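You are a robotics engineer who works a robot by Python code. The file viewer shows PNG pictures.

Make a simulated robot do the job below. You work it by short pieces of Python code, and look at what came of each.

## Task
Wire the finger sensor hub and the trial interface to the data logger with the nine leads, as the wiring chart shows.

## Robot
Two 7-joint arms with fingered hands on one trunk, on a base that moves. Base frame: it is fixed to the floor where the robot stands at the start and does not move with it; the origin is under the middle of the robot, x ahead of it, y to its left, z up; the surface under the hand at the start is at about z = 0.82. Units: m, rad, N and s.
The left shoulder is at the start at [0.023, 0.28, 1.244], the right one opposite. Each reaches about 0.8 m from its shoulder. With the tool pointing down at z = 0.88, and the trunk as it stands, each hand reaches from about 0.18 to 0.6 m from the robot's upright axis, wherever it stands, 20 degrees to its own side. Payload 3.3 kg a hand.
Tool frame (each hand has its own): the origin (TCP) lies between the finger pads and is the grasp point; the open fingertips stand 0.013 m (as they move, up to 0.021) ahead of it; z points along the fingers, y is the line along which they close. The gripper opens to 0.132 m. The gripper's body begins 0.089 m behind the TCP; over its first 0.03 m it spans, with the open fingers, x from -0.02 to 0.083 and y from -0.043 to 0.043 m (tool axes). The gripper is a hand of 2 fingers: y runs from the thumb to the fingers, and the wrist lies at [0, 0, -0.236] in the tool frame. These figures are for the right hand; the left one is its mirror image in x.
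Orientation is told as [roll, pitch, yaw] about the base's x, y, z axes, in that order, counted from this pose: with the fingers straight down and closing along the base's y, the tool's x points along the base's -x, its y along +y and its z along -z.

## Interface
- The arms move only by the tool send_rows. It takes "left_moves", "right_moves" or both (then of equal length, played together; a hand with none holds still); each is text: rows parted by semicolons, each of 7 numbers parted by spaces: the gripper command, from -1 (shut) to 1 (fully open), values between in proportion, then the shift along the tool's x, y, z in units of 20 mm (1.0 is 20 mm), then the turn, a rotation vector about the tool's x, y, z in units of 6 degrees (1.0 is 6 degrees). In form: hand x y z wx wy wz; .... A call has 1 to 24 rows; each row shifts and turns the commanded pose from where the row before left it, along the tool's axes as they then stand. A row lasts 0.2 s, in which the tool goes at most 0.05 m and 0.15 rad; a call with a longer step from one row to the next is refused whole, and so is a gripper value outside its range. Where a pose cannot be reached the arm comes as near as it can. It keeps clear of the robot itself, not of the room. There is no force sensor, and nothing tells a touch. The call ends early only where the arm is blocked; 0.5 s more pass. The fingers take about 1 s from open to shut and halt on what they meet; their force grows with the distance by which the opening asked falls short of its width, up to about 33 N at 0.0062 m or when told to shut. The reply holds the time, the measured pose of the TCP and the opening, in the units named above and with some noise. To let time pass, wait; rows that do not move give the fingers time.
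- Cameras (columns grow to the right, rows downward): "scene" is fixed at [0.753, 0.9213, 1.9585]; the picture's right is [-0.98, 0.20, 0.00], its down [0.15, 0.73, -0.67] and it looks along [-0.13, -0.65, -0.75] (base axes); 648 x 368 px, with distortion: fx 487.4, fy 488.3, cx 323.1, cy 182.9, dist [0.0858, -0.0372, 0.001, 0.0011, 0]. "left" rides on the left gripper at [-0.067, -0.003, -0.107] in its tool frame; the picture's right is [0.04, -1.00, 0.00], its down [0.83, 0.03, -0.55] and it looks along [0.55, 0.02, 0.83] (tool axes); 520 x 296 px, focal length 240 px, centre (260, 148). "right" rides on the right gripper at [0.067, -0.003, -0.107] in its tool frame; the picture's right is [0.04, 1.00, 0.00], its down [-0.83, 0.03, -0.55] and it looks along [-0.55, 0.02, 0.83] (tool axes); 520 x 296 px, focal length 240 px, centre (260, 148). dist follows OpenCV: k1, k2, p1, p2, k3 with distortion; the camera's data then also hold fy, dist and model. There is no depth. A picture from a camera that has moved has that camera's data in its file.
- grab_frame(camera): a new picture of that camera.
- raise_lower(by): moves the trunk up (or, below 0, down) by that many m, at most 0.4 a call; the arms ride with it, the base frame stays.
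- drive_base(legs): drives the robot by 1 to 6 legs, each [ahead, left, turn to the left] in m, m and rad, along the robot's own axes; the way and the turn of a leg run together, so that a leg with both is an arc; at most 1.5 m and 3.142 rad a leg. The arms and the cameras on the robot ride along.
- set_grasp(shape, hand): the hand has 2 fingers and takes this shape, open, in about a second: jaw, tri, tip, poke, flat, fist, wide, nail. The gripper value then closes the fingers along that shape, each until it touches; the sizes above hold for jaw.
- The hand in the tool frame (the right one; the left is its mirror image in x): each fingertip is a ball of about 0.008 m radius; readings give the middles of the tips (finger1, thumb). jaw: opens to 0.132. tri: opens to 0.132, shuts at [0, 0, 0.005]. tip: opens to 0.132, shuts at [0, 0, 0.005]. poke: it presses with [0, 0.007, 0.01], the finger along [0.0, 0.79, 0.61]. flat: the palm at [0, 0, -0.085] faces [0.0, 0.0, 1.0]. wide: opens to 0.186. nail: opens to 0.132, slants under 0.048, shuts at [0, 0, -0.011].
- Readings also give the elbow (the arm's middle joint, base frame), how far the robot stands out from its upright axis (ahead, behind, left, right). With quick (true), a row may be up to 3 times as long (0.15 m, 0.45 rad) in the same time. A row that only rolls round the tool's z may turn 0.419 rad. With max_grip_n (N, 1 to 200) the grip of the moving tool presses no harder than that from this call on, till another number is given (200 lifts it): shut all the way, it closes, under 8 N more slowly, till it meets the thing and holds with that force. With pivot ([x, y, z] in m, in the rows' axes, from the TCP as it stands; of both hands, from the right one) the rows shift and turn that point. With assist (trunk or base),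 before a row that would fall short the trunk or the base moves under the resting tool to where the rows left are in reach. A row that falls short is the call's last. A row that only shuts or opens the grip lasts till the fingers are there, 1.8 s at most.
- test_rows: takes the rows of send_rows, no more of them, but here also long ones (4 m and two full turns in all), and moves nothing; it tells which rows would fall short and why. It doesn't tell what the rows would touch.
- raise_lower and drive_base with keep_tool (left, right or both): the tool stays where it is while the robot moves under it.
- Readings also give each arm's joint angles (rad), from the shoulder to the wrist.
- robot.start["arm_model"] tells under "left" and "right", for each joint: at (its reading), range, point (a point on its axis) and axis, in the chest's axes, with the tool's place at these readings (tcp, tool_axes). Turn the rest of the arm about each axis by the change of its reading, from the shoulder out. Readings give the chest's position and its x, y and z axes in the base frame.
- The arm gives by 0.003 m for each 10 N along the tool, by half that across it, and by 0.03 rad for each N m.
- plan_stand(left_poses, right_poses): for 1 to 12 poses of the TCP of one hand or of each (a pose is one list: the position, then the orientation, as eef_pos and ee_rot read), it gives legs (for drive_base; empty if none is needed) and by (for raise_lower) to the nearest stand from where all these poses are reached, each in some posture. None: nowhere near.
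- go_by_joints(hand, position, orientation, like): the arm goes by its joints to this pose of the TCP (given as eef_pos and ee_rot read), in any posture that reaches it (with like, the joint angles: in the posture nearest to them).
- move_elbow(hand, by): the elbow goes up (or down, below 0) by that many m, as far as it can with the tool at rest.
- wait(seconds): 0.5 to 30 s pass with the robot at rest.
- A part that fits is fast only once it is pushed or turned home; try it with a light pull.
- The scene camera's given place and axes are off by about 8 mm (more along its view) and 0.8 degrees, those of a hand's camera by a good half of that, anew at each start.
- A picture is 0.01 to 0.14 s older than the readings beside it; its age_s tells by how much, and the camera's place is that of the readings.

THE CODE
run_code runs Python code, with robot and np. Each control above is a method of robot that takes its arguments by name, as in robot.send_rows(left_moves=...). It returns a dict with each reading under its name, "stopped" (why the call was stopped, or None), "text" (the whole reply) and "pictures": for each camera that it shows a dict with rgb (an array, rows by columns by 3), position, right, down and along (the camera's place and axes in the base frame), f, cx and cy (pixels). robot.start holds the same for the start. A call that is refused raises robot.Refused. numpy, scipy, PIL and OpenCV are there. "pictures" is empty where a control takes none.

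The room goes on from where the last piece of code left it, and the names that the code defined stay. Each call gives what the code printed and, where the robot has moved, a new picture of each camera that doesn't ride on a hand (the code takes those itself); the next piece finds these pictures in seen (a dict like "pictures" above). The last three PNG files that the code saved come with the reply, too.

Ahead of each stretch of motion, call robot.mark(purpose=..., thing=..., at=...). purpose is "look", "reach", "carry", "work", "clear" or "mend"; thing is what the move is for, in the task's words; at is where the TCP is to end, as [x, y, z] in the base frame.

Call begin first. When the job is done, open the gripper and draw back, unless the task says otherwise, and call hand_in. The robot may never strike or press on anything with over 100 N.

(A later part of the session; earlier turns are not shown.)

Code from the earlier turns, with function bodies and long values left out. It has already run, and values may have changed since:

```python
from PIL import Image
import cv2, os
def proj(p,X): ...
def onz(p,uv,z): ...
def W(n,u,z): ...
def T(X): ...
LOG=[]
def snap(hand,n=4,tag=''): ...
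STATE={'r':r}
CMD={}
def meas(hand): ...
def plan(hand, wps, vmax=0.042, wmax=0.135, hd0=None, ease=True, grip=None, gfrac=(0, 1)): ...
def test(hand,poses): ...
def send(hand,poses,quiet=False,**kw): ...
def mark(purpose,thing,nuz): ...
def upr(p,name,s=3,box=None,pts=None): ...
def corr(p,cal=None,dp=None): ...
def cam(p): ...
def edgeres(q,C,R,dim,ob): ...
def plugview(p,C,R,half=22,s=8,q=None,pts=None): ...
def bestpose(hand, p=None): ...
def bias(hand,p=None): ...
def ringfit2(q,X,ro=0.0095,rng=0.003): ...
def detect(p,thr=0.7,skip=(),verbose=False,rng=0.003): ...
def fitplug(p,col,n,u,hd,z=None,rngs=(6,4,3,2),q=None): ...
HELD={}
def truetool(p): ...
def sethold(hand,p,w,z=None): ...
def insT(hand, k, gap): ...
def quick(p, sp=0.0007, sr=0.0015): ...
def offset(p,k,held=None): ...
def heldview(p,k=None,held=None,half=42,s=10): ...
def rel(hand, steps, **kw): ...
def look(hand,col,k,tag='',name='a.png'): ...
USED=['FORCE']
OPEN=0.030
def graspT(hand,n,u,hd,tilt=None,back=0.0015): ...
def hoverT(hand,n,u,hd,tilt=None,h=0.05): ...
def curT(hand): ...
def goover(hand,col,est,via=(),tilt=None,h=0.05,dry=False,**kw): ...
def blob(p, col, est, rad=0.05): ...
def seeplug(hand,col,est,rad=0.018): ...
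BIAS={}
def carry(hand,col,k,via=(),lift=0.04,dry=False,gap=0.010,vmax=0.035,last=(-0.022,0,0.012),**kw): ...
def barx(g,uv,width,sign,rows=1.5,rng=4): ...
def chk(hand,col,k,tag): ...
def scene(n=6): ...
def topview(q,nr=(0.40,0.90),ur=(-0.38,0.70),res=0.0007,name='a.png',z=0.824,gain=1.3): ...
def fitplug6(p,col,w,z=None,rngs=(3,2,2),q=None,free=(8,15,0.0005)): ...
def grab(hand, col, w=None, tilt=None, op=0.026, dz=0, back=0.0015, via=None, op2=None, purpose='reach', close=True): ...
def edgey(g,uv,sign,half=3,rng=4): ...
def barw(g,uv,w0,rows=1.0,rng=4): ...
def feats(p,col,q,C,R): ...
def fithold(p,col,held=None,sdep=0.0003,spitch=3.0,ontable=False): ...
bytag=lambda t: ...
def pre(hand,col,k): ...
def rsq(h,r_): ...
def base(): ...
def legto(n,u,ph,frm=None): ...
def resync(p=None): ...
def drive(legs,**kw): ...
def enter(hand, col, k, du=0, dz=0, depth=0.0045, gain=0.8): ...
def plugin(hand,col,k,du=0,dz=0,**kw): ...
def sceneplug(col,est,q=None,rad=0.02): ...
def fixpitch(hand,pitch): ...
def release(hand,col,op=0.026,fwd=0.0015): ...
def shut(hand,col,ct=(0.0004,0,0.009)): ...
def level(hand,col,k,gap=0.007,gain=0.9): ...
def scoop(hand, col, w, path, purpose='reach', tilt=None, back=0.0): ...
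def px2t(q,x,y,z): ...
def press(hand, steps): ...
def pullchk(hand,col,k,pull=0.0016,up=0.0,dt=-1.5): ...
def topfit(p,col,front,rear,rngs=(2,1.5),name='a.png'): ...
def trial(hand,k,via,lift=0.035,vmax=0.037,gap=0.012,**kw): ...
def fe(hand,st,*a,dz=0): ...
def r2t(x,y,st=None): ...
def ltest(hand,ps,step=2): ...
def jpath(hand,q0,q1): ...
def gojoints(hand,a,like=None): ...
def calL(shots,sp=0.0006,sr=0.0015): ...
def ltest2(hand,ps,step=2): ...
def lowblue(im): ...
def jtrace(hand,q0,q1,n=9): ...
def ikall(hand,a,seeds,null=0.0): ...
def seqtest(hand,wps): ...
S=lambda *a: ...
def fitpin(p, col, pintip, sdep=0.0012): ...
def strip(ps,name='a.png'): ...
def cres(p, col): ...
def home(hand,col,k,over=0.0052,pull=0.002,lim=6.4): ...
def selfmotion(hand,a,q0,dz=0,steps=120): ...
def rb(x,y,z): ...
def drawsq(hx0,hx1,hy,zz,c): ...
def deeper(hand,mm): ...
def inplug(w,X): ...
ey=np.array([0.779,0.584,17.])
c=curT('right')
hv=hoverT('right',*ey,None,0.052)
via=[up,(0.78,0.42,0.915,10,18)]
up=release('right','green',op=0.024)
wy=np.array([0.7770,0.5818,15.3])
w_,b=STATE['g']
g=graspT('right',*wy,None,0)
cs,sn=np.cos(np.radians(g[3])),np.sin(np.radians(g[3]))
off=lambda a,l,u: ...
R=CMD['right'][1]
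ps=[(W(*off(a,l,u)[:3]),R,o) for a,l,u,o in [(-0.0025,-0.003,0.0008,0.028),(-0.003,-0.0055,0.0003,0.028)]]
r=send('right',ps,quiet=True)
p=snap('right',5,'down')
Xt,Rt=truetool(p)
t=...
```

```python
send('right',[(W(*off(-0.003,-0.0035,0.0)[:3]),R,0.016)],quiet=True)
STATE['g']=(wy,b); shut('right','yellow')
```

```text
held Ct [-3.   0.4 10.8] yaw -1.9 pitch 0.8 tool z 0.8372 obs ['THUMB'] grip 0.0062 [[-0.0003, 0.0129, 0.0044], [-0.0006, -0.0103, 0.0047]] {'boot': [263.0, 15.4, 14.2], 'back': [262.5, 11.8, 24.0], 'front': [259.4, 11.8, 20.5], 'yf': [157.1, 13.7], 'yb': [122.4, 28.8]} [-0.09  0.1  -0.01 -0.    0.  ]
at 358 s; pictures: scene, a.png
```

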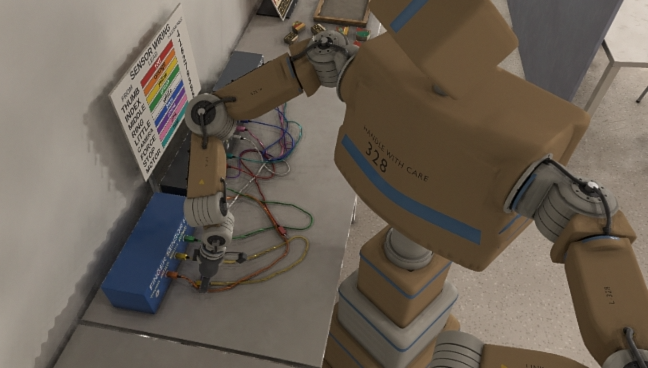

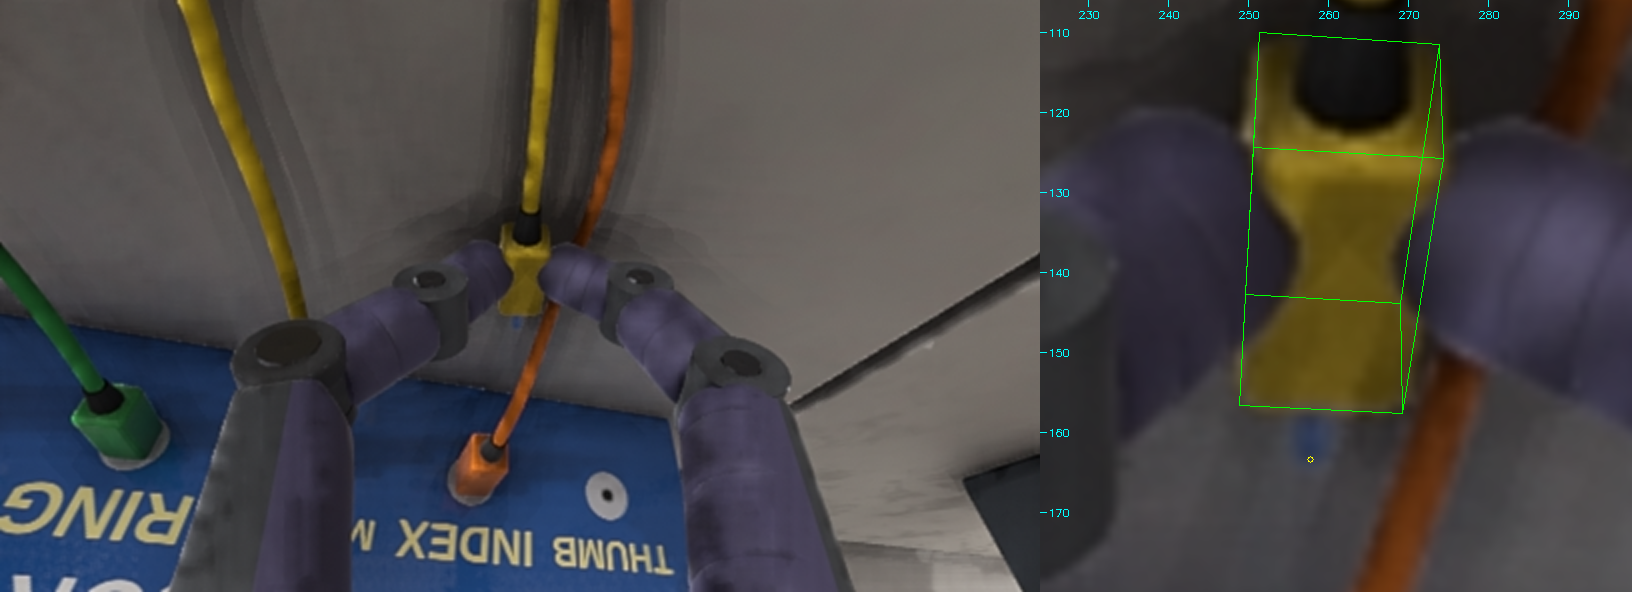

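```python
deeper('right',-0.6)
via=[(0.762,0.555,0.875,5,18),(0.758,0.48,0.908,-15,18),(0.765,0.33,0.915,-30,18),(0.778,0.17,0.912,-22,18)]
ps=trial('right','6',via,lift=0.012,vmax=0.035); us_=[T(x[0])[1] for x in ps]; i0=int(np.argmax(np.array(us_)<0.53)); i1=int(np.argmax(np.array(us_)<0.19)); print(i0,i1)
mark('carry','yellow lead',insT('right','6',0.012)); send('right',ps[:i1+1])
p=snap('right',3,'mid'); upr(p,'a.png',2)
topview(scene(5),name='b.png');
```

```text
19 every row is in reach
3 13
right t 362.0 pos [0.7743 0.1827 0.9129] hd,tilt [-23.3  17.9] meas-cmd mm [-2.   1.6  0.4] deg [-0.   0.1 -0. ] grip 0.0063 q [ 1.29  1.8  -2.17  2.25 -0.79 -0.76  1.61] stopped None
at 362 s; pictures: scene, a.png, b.png
```

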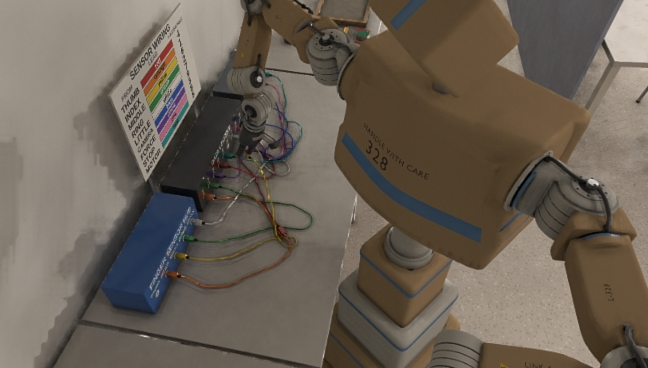

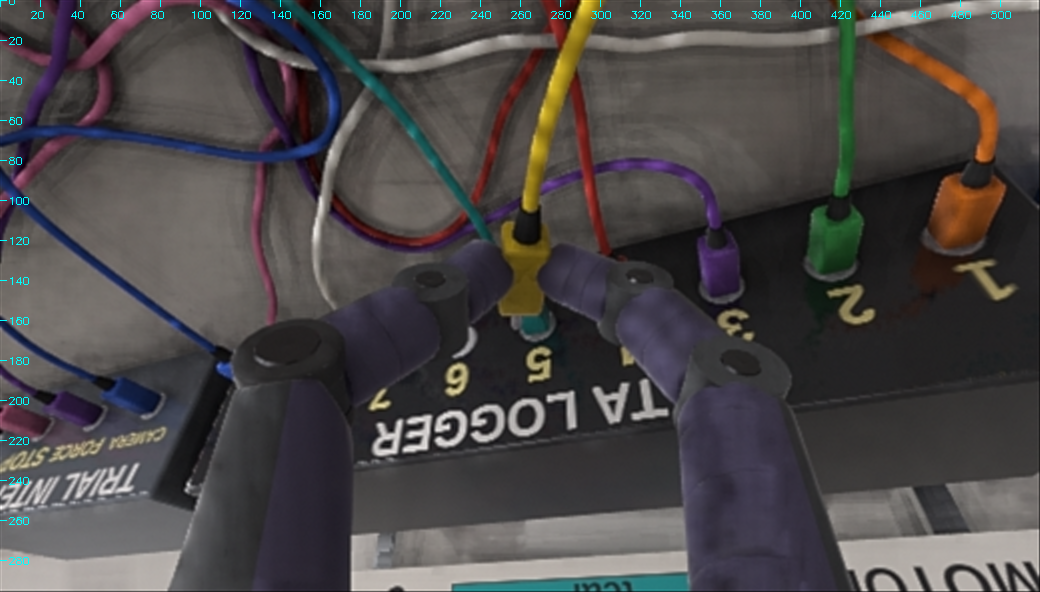

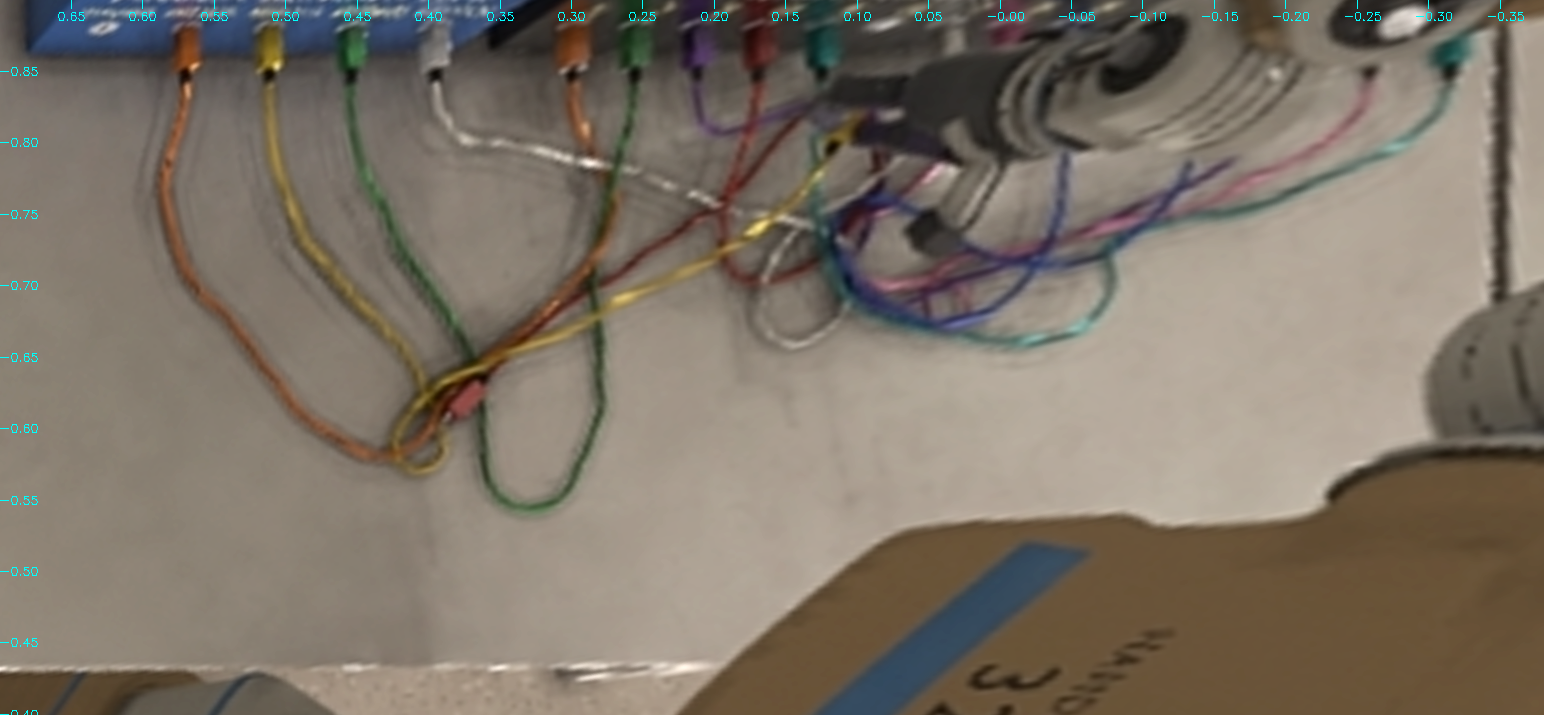

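```python
import inspect
q=scene(6)
topview(q,(0.5,0.92),(0.0,0.7),0.0006,'a.png')
```

```text
at 362 s; pictures: a.png
```

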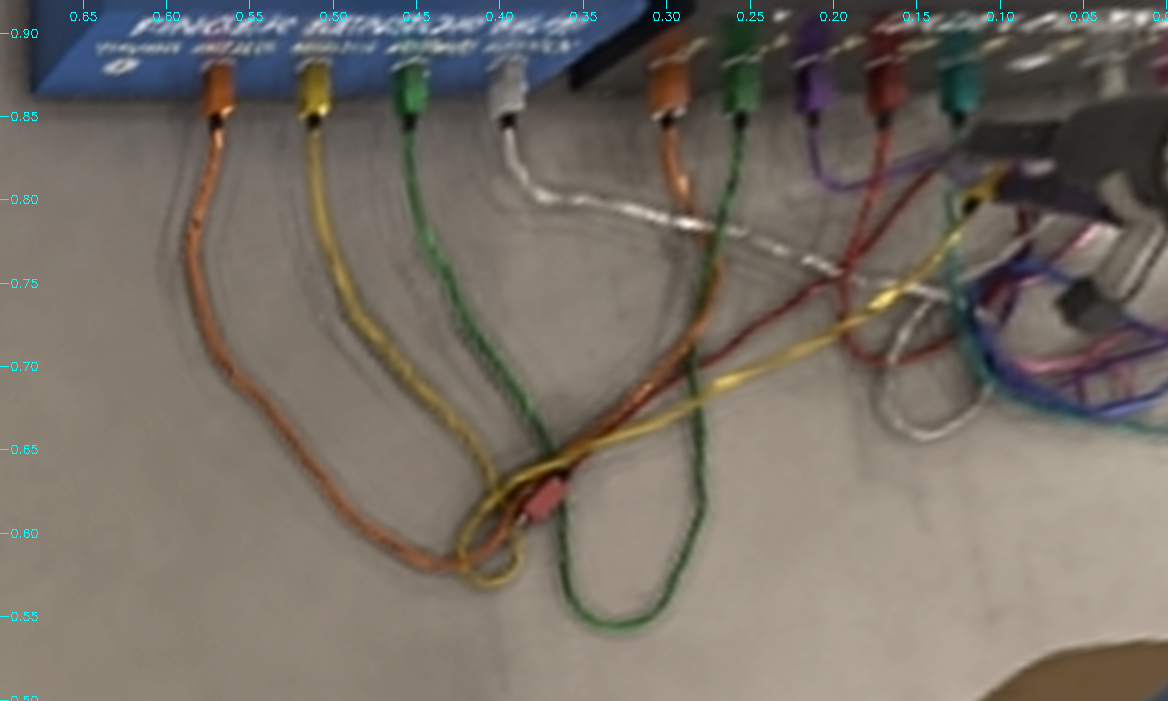

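```python
print(curT('right'), BIAS, HELD['right'])
carry('right','yellow','6',via=[(0.785,0.13,0.90,-8,18)],lift=0,gap=0.012,dry=True)
```

```text
[  0.7763   0.1811   0.9125 -23.2325  18.    ] {'right': array([-0.002 ,  0.0019, -0.0006]), 'left': array([0., 0., 0.])} (array([-0.0027,  0.0004,  0.0103]), array([[-0.9562, -0.0307, -0.291 ],
       [-0.0325,  0.9995,  0.0014],
       [ 0.2908,  0.0108, -0.9567]]))
6 every row is in reach
right fingertips at the last pose, as now bent (base frame): [[0.81, -0.198, 0.864], [0.801, -0.218, 0.866]]
at 362 s; pictures: scene
```

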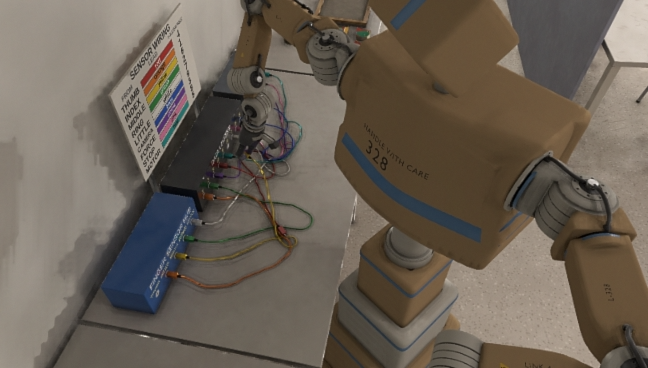

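```python
carry('right','yellow','6',via=[(0.785,0.13,0.90,-8,18)],lift=0,gap=0.012)
q=scene(6)
topview(q,(0.5,0.92),(0.0,0.7),0.0006,'b.png')
```

```text
right t 364.3 pos [0.8228 0.1154 0.8693] hd,tilt [ 2.  16.7] meas-cmd mm [-0.6  4.3 -0.8] deg [ 0.1  0.2 -0.1] grip 0.0063 q [ 1.19  1.89 -2.38  1.88 -0.17 -0.36  0.68] stopped None
obs ['6'] res 0.01 slip [ 0.3  0.  -0.   0.1  1.1] tip mm [-10.    2.2   1.1] ang [0.  0.8] bias [0.  3.9 0.2] dp [ 0.2  0.2  0.3 -0.  -0.1  0. ]
{'boot': [263.4, 18.3, 13.4], 'back': [263.0, 19.4, 23.7], 'front': [259.9, 12.8, 21.2], 'yf': [157.4, 12.2], 'yb': [121.9, 26.4]} [-0.05  0.05 -0.   -0.01  0.01] [[0.0007, 0.0122, 0.0064], [-0.0006, -0.0103, 0.0047]]
at 365 s; pictures: scene, a.png, b.png
```

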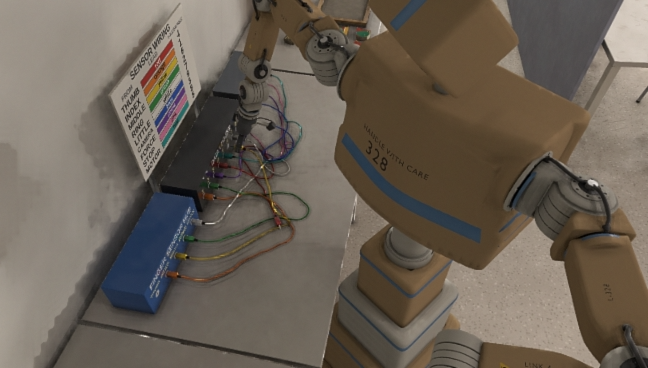

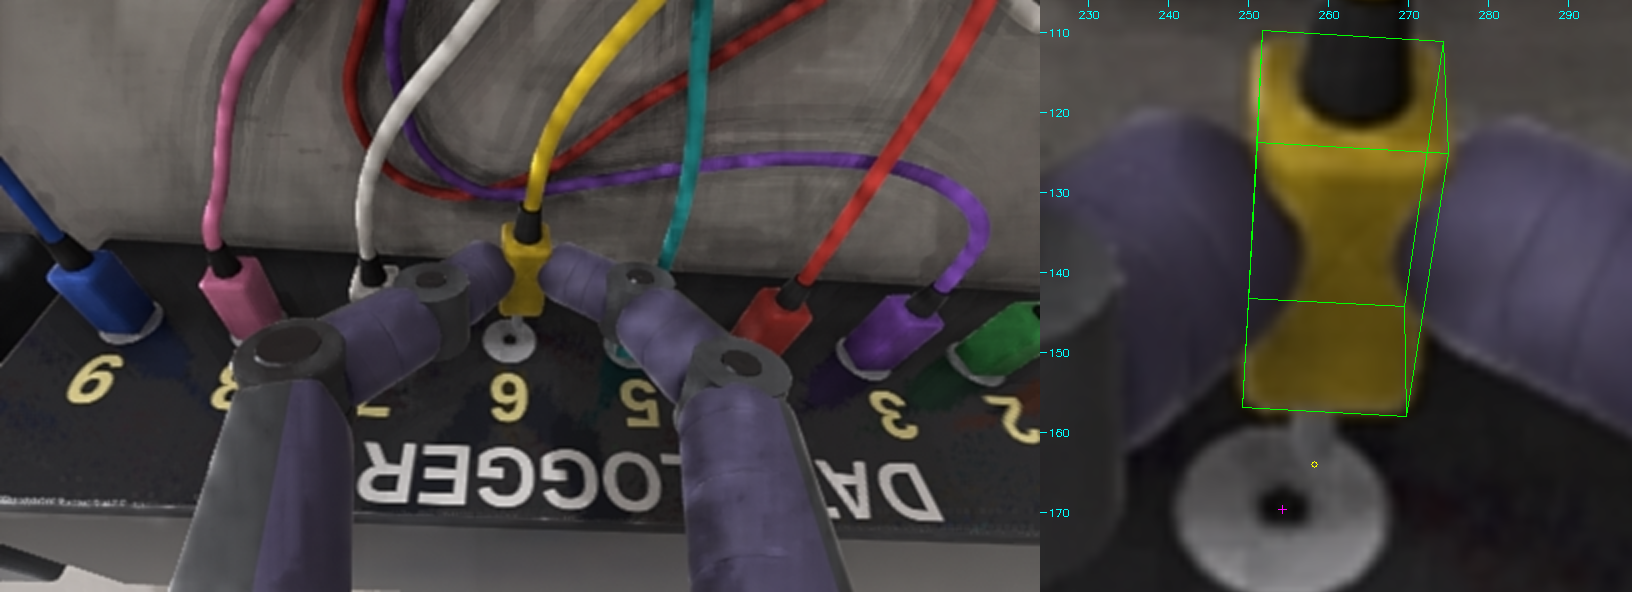

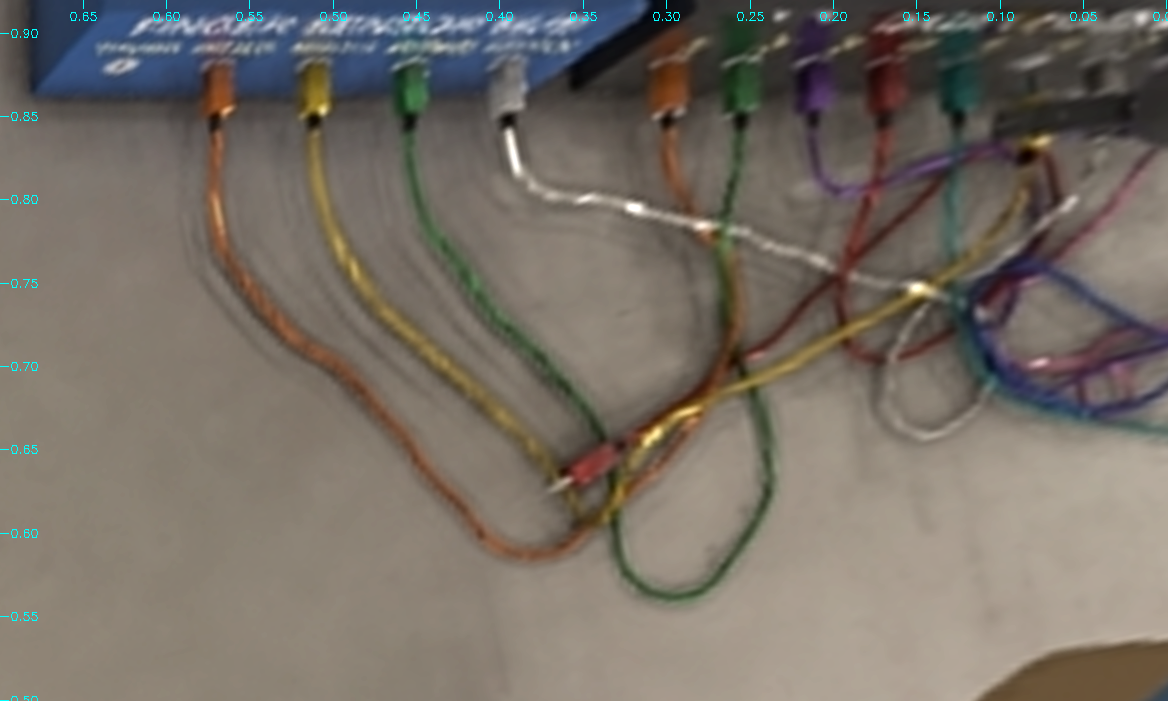

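```python
p=snap('right',5,'chk'); print(T(meas('right')[0]-CMD['right'][0]))
```

```text
[-0.0006  0.0043 -0.0008]
at 365 s; pictures: none, as the robot has not moved
```

```python
ok=plugin('right','yellow','6',du=0.0,dz=0.0003,lim=6.7,pull=0.0022); print(ok)
```

```text
enter obs [] tip mm [ 2.7 -1.2 -0.2] lag [-1.8 -1.3  0. ] lag(read) [-1.7  0.   0.5] grip 0.0064
slip at entry [ 0.4  0.1 -0.   1.8  1.2]
home obs [] tip mm [12.6 -0.3 -0.2] lag [-5.8 -0.5  0.3] lag(read) [-5.9  0.4  0.7] grip 0.0067
ring 6.4
pull obs [] tip mm [10.2 -1.5 -0.4] lag [ 0.4 -1.7 -0.3] lag(read) [ 0.7 -0.1 -1. ] grip 0.0067
ring after pull 6.2
True
at 368 s; pictures: scene, a.png
```

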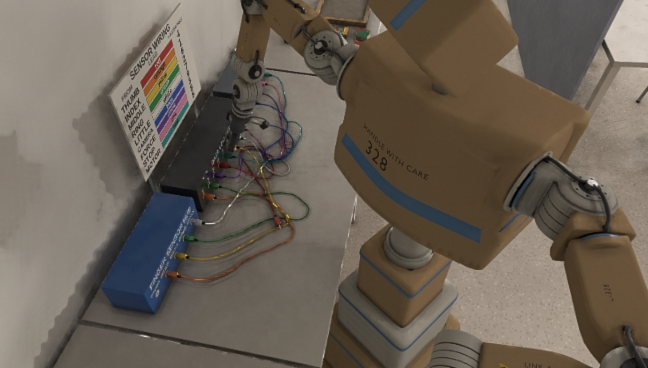

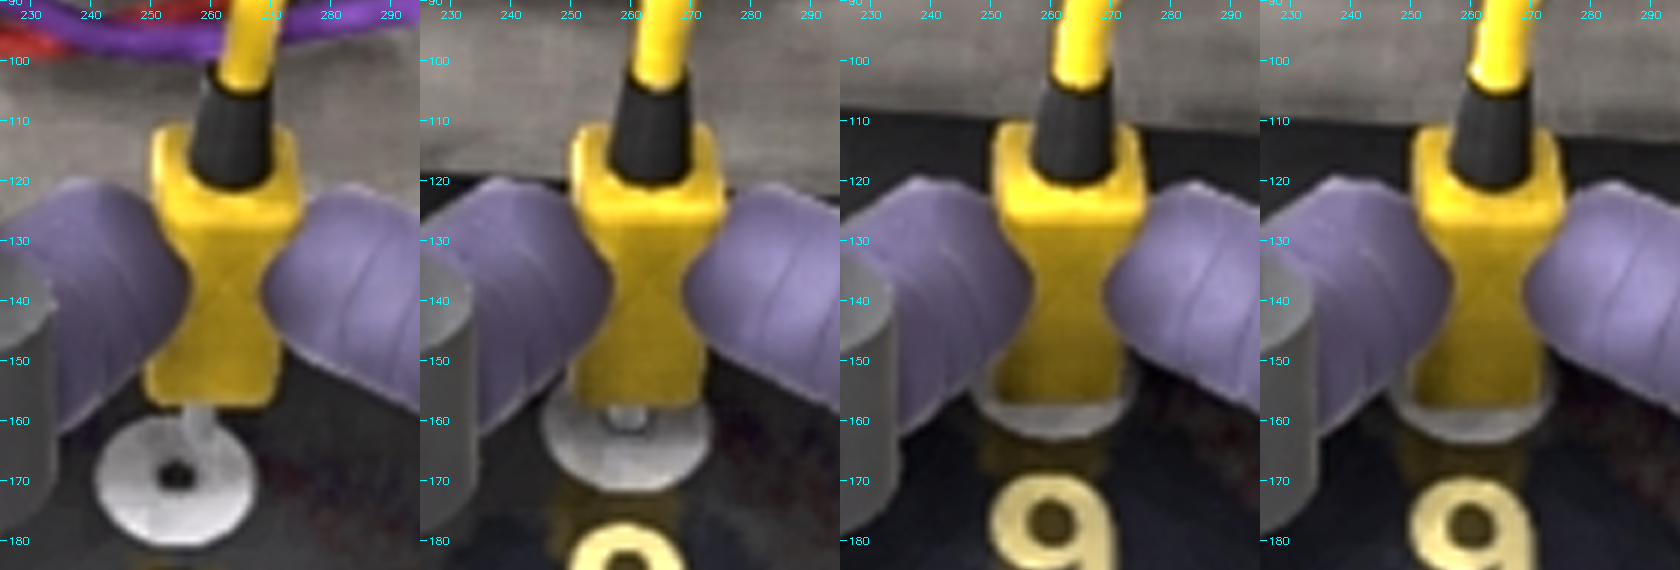

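```python
q=scene(10)
topview(q,(0.54,0.76),(0.18,0.48),0.00025,'a.png',z=0.828)
w=sceneplug('red',(0.642,0.345,112),q)
p=snap('right',5,'6 seated'); Image.fromarray(cv2.resize(p['rgb'],None,fx=2.5,fy=2.5,interpolation=cv2.INTER_CUBIC)).save('b.png')
```

```text
scene red [  0.639   0.353 124.   ] [  0.6406   0.3485 121.3239] 0.16
at 368 s; pictures: a.png, b.png
```

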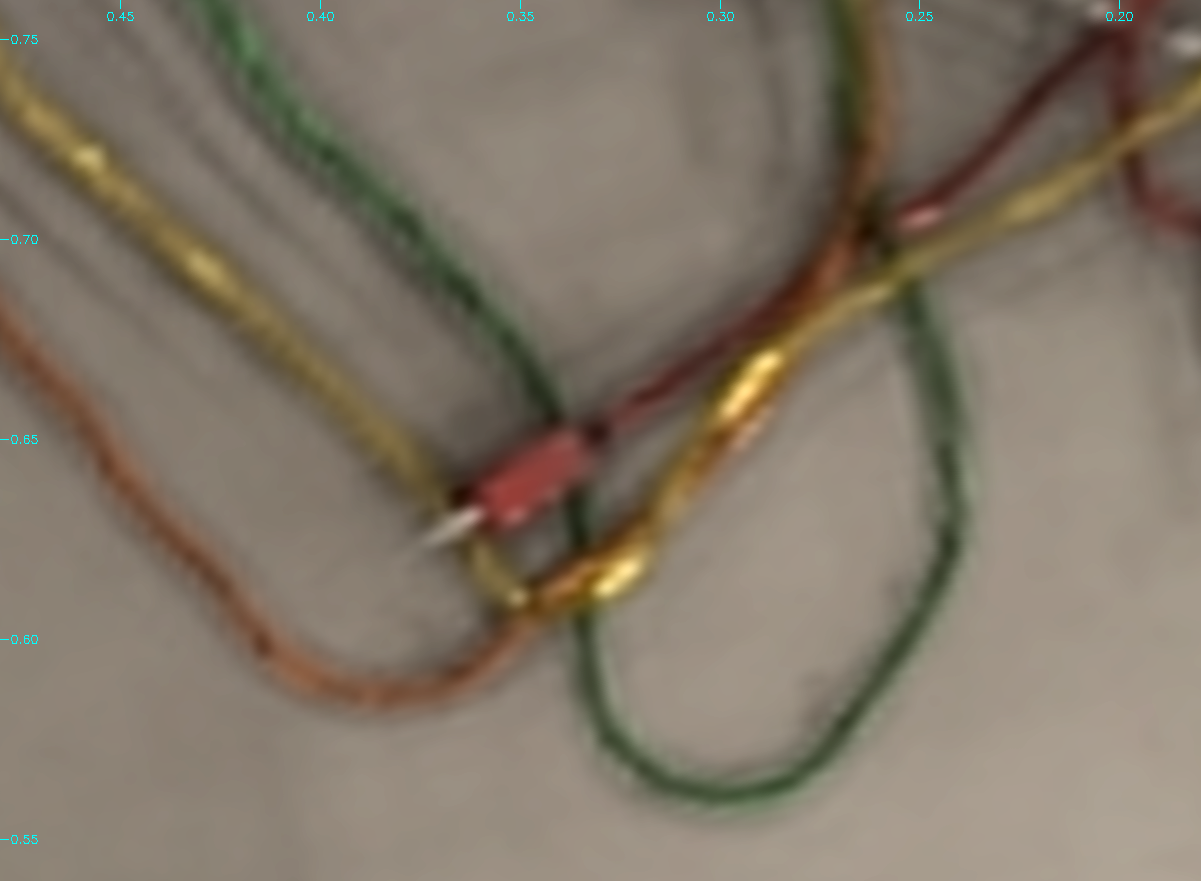

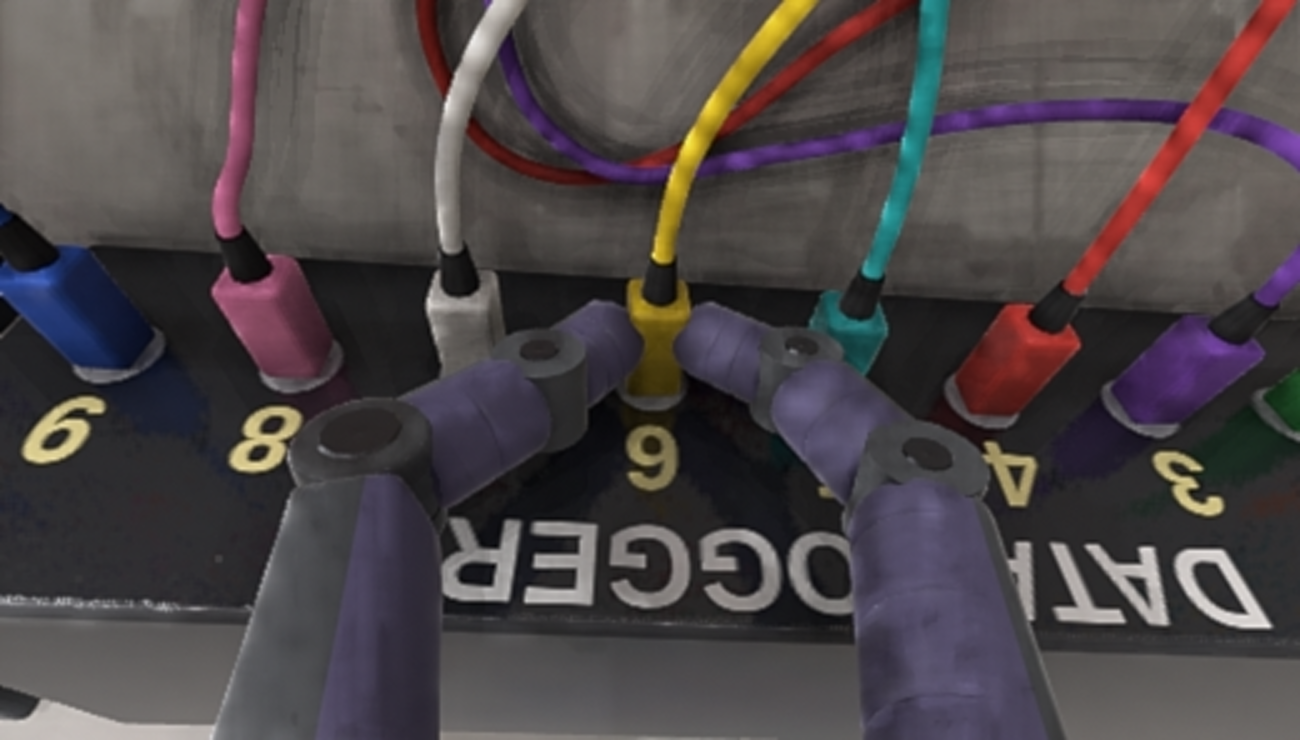

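```python
est=np.array([0.640,0.350,122.])
c=curT('right'); up=c+[-0.008,0,0.028,0,0]
via=[up,(0.76,0.17,0.935,30,18),(0.69,0.27,0.92,85,18)]
goover('right','red',est,via=via,h=0.045,dry=True)
print(OPEN)
# carry check from there
for wps in ([hoverT('right',*est,None,0.045),graspT('right',*est),(0.64,0.37,0.88,115,18),(0.68,0.50,0.90,70,18),(0.76,0.62,0.89,15,18),(0.82,0.643,0.869,0,18)],):
    ps=plan('right',via+wps,vmax=0.12,wmax=0.4); print(len(ps), test('right',ps))
```

```text
18 every row is in reach
right fingertips at the last pose, as now bent (base frame): [[0.716, 0.068, 0.875], [0.737, 0.071, 0.877]]
0.03
13 every row is in reach
right fingertips at the last pose, as now bent (base frame): [[1.011, 0.295, 0.864], [1.002, 0.275, 0.866]]
at 368 s; pictures: scene
```

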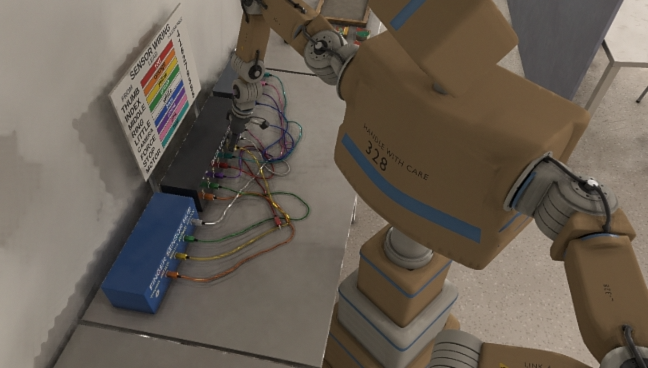

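```python
up=release('right','yellow',op=0.024)
via=[up,(0.76,0.17,0.93,30,18),(0.69,0.27,0.915,85,18)]
w=goover('right','red',est,via=via,h=0.045)
q=scene(6); topview(q,(0.5,0.92),(0.0,0.7),0.0006,'b.png')
```

```text
right t 372.8 pos [0.6462 0.3425 0.8801] hd,tilt [122.   18.3] meas-cmd mm [-1.   5.  -0.3] deg [ 0.4 -0.  -0. ] grip 0.0291 q [ 0.84  1.5  -1.86  2.24 -0.43 -0.38 -0.84] stopped None
plug [  0.638    0.3476 124.1834] n 64 rms 0.34 moved [-2.  -2.4  2.2] obs []
at 373 s; pictures: scene, a.png, b.png
```

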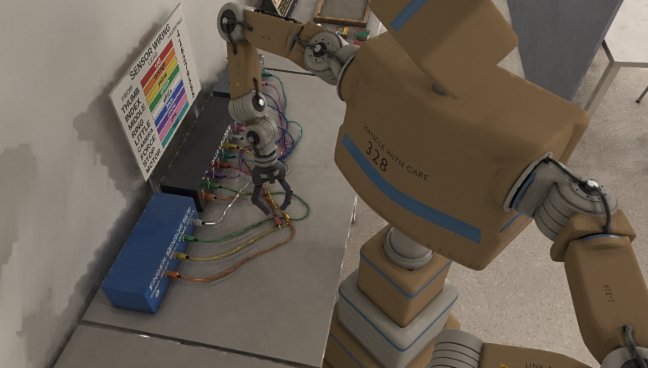

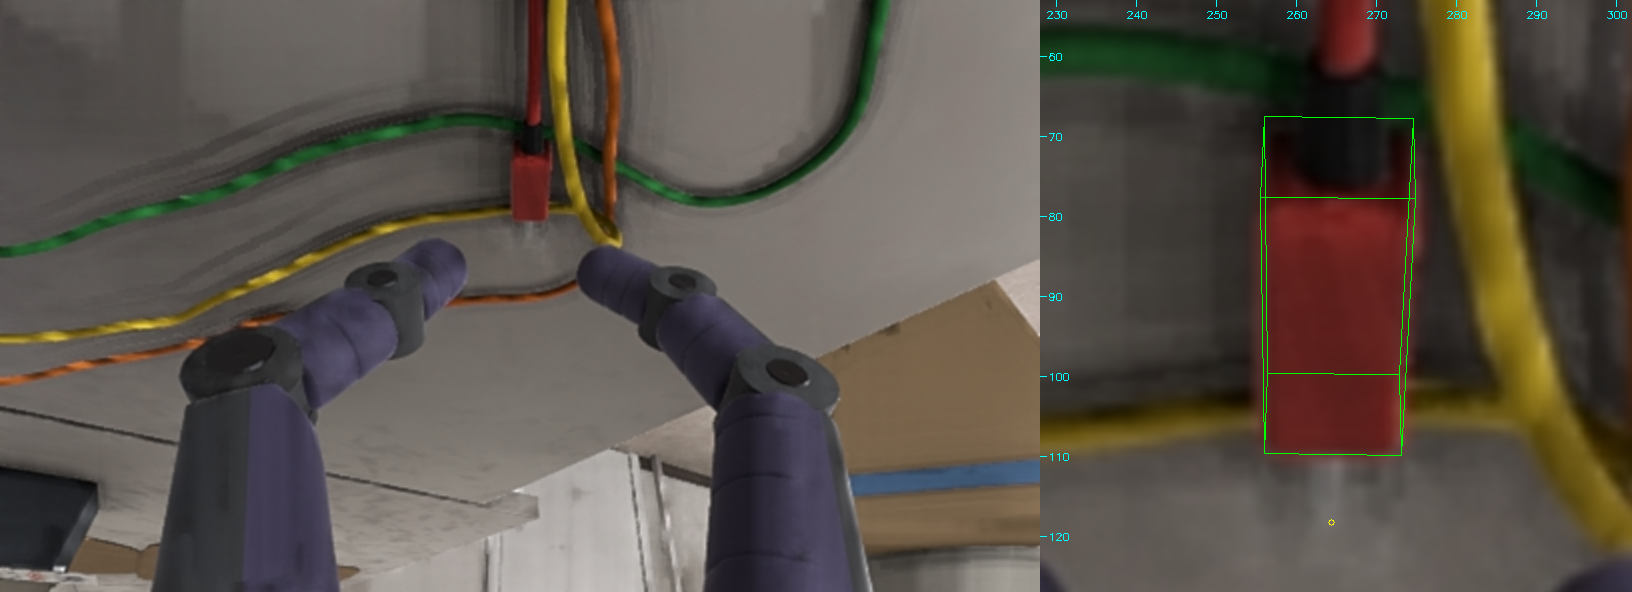

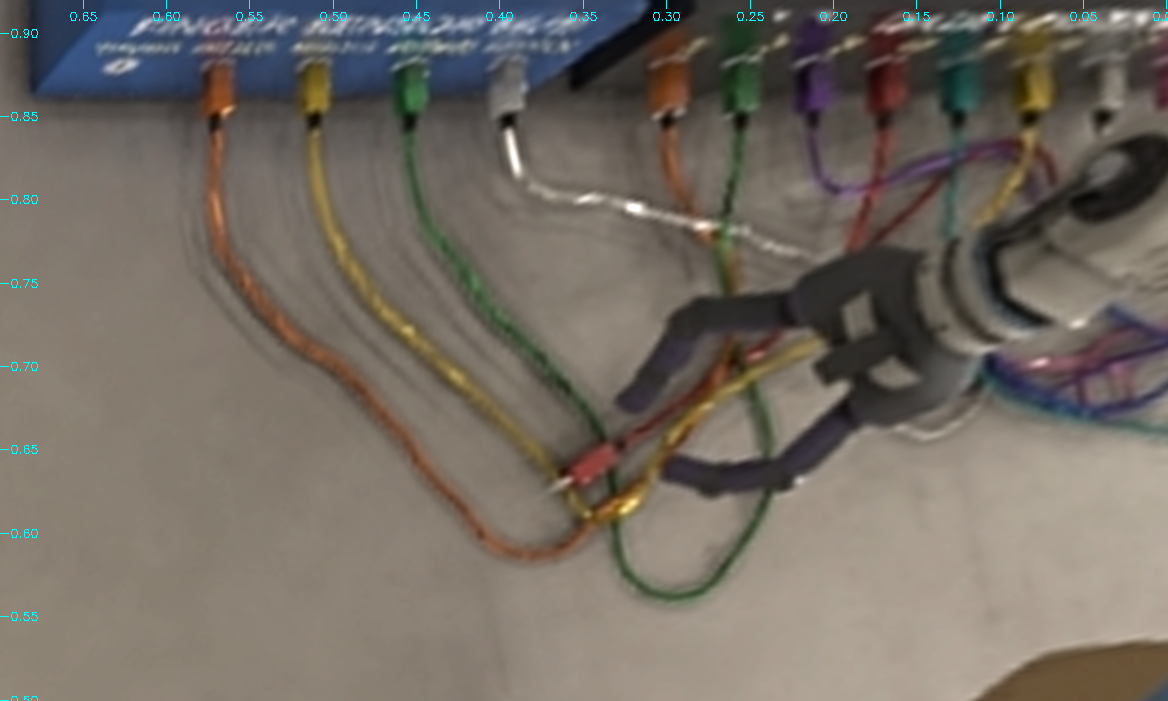

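```python
p,w=STATE['over']
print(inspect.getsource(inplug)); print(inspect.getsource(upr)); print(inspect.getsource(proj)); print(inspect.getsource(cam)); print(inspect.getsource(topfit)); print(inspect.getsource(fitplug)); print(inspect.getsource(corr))
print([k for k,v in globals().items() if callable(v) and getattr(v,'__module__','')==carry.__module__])
Image.fromarray(cv2.resize(p['rgb'][0:160,200:360],None,fx=6,fy=6,interpolation=cv2.INTER_CUBIC)).save('a.png')
```

```text
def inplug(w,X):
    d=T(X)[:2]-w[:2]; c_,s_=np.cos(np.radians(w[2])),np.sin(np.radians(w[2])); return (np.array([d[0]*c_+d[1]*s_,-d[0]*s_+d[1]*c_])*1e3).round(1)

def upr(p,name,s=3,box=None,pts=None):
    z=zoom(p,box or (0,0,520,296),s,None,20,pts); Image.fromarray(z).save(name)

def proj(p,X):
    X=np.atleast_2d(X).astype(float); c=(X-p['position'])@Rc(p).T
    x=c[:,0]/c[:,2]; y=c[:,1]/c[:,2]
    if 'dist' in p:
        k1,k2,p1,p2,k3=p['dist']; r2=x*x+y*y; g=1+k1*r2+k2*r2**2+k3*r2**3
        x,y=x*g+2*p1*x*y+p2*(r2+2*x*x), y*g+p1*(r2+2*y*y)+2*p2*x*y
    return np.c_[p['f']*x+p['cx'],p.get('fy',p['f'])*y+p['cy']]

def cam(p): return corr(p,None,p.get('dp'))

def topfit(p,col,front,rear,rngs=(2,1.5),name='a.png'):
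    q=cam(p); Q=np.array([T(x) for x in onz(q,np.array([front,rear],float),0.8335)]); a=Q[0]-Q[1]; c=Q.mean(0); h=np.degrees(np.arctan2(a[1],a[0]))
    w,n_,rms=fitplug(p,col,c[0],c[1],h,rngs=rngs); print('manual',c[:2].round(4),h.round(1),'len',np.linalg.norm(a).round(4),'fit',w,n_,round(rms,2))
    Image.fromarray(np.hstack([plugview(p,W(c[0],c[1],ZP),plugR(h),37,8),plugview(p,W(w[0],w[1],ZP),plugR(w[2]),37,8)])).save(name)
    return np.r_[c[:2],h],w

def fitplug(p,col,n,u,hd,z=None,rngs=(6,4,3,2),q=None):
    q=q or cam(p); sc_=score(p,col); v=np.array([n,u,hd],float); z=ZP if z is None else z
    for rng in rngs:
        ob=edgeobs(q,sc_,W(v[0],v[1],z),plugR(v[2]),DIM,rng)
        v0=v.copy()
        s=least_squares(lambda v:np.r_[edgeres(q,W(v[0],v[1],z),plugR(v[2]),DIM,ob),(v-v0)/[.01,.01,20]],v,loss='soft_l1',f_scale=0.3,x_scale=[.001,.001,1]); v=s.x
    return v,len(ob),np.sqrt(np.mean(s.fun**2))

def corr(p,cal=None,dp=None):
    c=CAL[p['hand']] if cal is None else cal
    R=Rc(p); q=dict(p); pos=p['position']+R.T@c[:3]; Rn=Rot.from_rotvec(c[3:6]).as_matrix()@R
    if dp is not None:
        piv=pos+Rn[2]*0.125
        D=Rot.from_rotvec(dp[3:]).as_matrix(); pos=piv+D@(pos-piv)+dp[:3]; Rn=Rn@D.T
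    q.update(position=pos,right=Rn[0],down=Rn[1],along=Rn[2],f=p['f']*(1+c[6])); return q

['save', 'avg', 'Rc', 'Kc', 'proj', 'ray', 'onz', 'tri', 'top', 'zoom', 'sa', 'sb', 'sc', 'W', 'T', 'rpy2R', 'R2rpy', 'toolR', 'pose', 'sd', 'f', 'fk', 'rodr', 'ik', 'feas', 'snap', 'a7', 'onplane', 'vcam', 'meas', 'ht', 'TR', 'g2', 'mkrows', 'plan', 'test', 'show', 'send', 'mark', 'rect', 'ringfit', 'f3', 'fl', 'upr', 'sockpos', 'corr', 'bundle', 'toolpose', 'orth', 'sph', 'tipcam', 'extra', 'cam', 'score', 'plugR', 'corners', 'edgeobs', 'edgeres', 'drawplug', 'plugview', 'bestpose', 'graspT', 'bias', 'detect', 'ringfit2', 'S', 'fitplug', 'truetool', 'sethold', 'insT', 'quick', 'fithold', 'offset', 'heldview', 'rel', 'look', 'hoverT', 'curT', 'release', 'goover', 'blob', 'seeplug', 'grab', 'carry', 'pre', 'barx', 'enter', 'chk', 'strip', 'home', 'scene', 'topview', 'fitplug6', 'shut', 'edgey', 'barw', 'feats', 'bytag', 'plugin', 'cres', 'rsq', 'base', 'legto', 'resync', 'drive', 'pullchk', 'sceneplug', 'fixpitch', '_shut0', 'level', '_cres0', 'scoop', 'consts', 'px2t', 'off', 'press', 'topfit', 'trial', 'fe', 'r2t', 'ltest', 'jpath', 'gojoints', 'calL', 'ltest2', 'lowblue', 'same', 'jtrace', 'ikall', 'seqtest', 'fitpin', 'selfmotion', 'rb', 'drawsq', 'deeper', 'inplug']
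at 373 s; pictures: a.png
```

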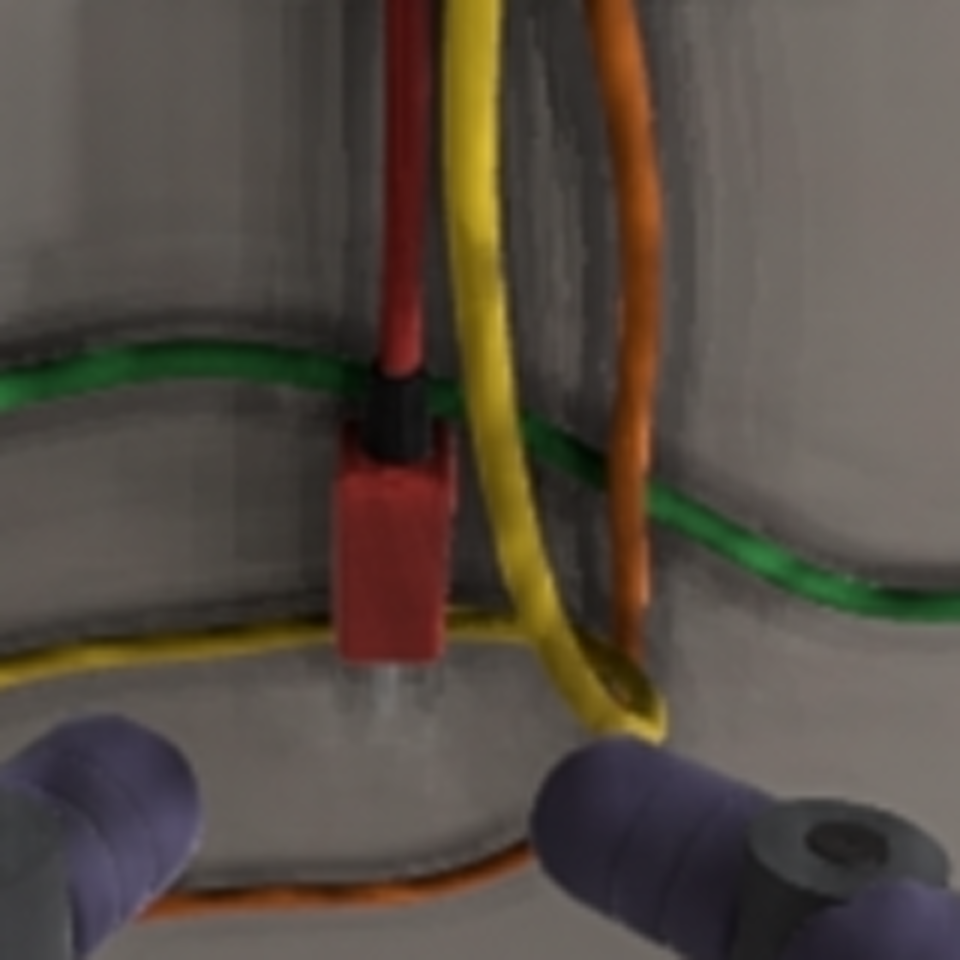

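```python
qh=cam(p)
def curve3(hpx,spts,qs,zs=0.828):
    S_=np.array([W(0.76-y*0.00025,0.48-x*0.00025,zs) for x,y in spts]); sp=proj(qs,S_)
    t=np.linspace(0,len(sp)-1,400); sp=np.c_[np.interp(t,np.arange(len(sp)),sp[:,0]),np.interp(t,np.arange(len(sp)),sp[:,1])]
    for x,y in hpx:
        px=np.array([[200+(x+0.5)/6-0.5,(y+0.5)/6-0.5]]); best=None
        for z in np.arange(0.822,0.875,0.0005):
            X=onz(qh,px,z)[0]; d=np.min(np.linalg.norm(sp-proj(qs,X)[0],axis=1))
            if best is None or d<best[0]: best=(d,z,X)
        print((x,y),'h mm',round((best[1]-0.822)*1e3,1),'in plug',inplug(w,best[2]),'res',round(best[0],2))
curve3([(475,0),(472,200),(490,400),(515,550),(550,640),(600,715)],[(600,588),(635,565),(655,525),(690,470),(730,405),(770,360),(830,310),(900,272),(1020,210)],q)
print('orange'); curve3([(612,0),(640,200),(635,400),(630,550),(628,650)],[(440,692),(500,655),(540,605),(590,565),(650,525),(690,478),(740,435),(790,370),(820,280),(860,210)],q)
for nm,pts,z in (('green',[(100,365),(250,358),(350,380),(450,400),(570,455),(680,510)],0.824),('yel low',[(150,650),(320,630),(470,622),(520,628)],0.824)):
    print(nm,[inplug(w,onz(qh,np.array([[200+(x+0.5)/6-0.5,(y+0.5)/6-0.5]]),z)[0]).tolist() for x,y in pts])
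print([inplug(w,onz(qh,np.array([[200+(x+0.5)/6-0.5,(y+0.5)/6-0.5]]),0.834)[0]).tolist() for x,y in [(335,470),(452,470),(340,660),(440,660)]])
print(inplug(w,truetool(p)[0]))
```

```text
(475, 0) h mm 15.0 in plug [-60.2   5.7] res 0.01
(472, 200) h mm 22.5 in plug [-47.9   6. ] res 0.0
(490, 400) h mm 28.0 in plug [-32.8   8.3] res 0.02
(515, 550) h mm 33.0 in plug [-20.2  11.3] res 0.03
(550, 640) h mm 33.5 in plug [-9.6 15.6] res 0.05
(600, 715) h mm 32.0 in plug [ 2.1 22.2] res 0.07
orange
(612, 0) h mm 3.0 in plug [-55.9  18.2] res 0.02
(640, 200) h mm 0.0 in plug [-37.1  23.8] res 0.5
(635, 400) h mm 6.0 in plug [-18.8  25.4] res 0.3
(630, 550) h mm 0.0 in plug [ 5.6 29. ] res 0.85
(628, 650) h mm 0.0 in plug [21.7 31.1] res 0.2
green [[-19.8, -31.6], [-20.8, -15.5], [-18.3, -4.8], [-16.0, 6.1], [-9.2, 19.9], [-1.9, 33.5]]
yel low [[20.9, -31.0], [17.1, -8.9], [15.5, 10.1], [16.4, 16.5]]
[[-13.9, -6.2], [-14.1, 6.2], [13.0, -6.0], [12.8, 6.0]]
[-7.8 -2.3]
at 373 s; pictures: none, as the robot has not moved
```

```python
scoop('right','red',w,[(-0.003,-0.013,0.037,0.024),(0.0,-0.015,0.026,0.024),(0.001,-0.011,0.018,0.024),(0.001,-0.005,0.0135,0.024)])
p2=LOG[-1]
print(inplug(w,truetool(p2)[0]), truetool(p2)[0][2])
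w2,n_,rms=fitplug(p2,'red',*w,rngs=(4,3,2)); print(w2,n_,rms,(w2-w)*[1e3,1e3,1])
```

```text
down: high by mm 0.4 [[0.0004, 0.019, 0.0049], [0.0004, -0.02, 0.0034]]
[-1.5 -3.8] 0.8483277980858581
[  0.6385   0.3469 123.923 ] 73 0.43235262191296375 [ 0.4759 -0.6444 -0.2605]
at 374 s; pictures: scene, a.png
```

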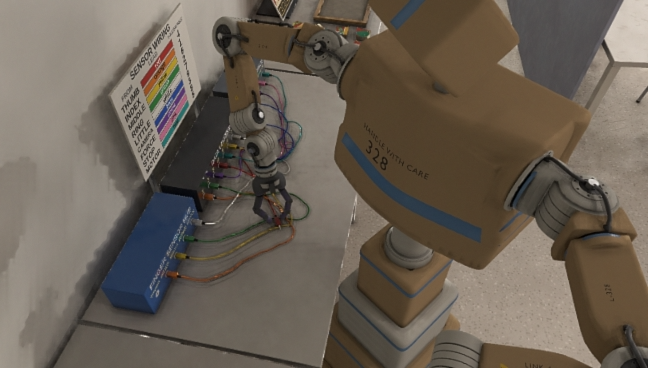

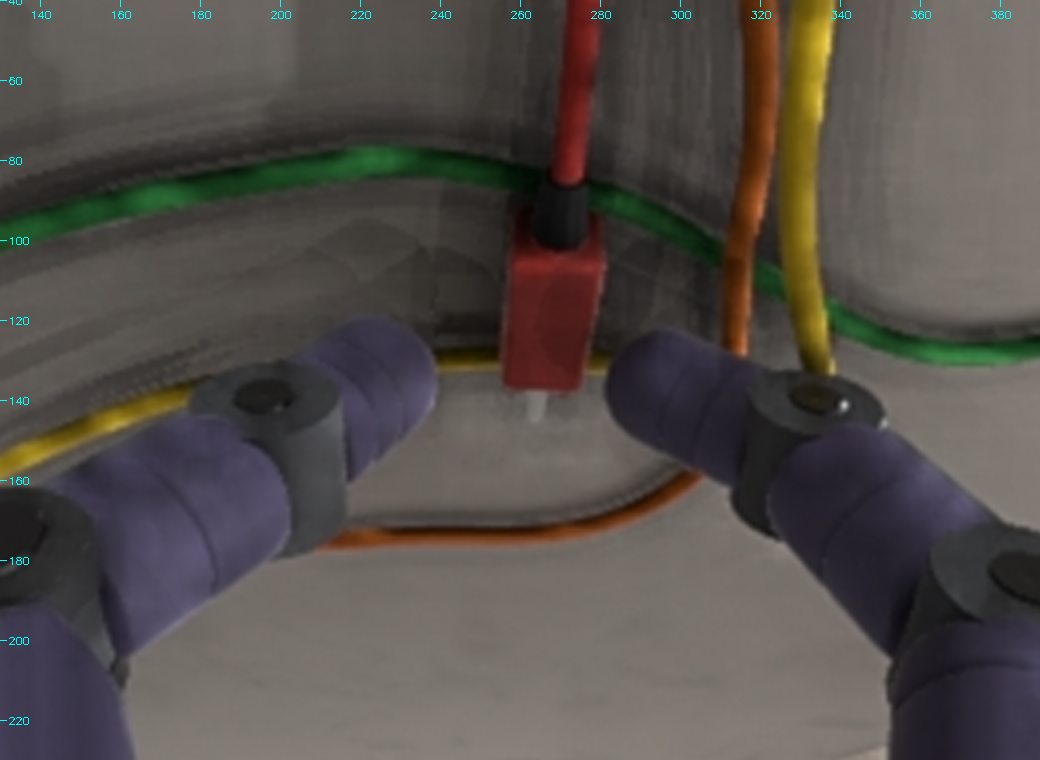

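```python
c=curT('right'); cs,sn=np.cos(np.radians(c[3])),np.sin(np.radians(c[3])); R=CMD['right'][1]
o_=lambda a,l,u:W(*(c[:3]+[a*cs-l*sn,a*sn+l*cs,u]))
mark('reach','red lead',T(o_(-0.0005,0.003,-0.013)))
r=send('right',[(o_(0,0.0025,-0.006),R,0.024),(o_(-0.0005,0.003,-0.011),R,0.024),(o_(-0.0005,0.003,-0.0131),R,0.024)],quiet=True)
b=STATE['g'][1]; STATE['g']=(w2,b)
dzm=T(meas('right')[0]-CMD['right'][0])[2]-b[2]; print('high by',dzm*1e3,r['right_fingertips'])
p3=snap('right',5,'down'); upr(p3,'b.png',4,(130,40,390,230)); print(inplug(w2,truetool(p3)[0]), truetool(p3)[0][2])
if dzm<0.0025 and min(t[2] for t in r['right_fingertips'])>0.002: shut('right','red')
```

```text
high by 1.6000000000000458 [[0.0011, 0.0194, 0.0048], [0.0004, -0.02, 0.0034]]
[-1.9 -0. ] 0.8367564492803136
held Ct [-0.4  0.9  9.8] yaw -0.7 pitch 0.2 tool z 0.837 obs [] grip 0.0079 [[-0.0004, 0.0125, 0.0056], [-0.0002, -0.01, 0.004]] {'boot': [263.2, 5.8, 13.7], 'back': [263.8, 8.3, 24.2], 'front': [260.9, 9.3, 20.5], 'yf': [154.3, 12.1], 'yb': [119.3, 19.0]} [ 0.41 -0.44  0.03  0.01 -0.  ]
at 376 s; pictures: scene, b.png, a.png
```

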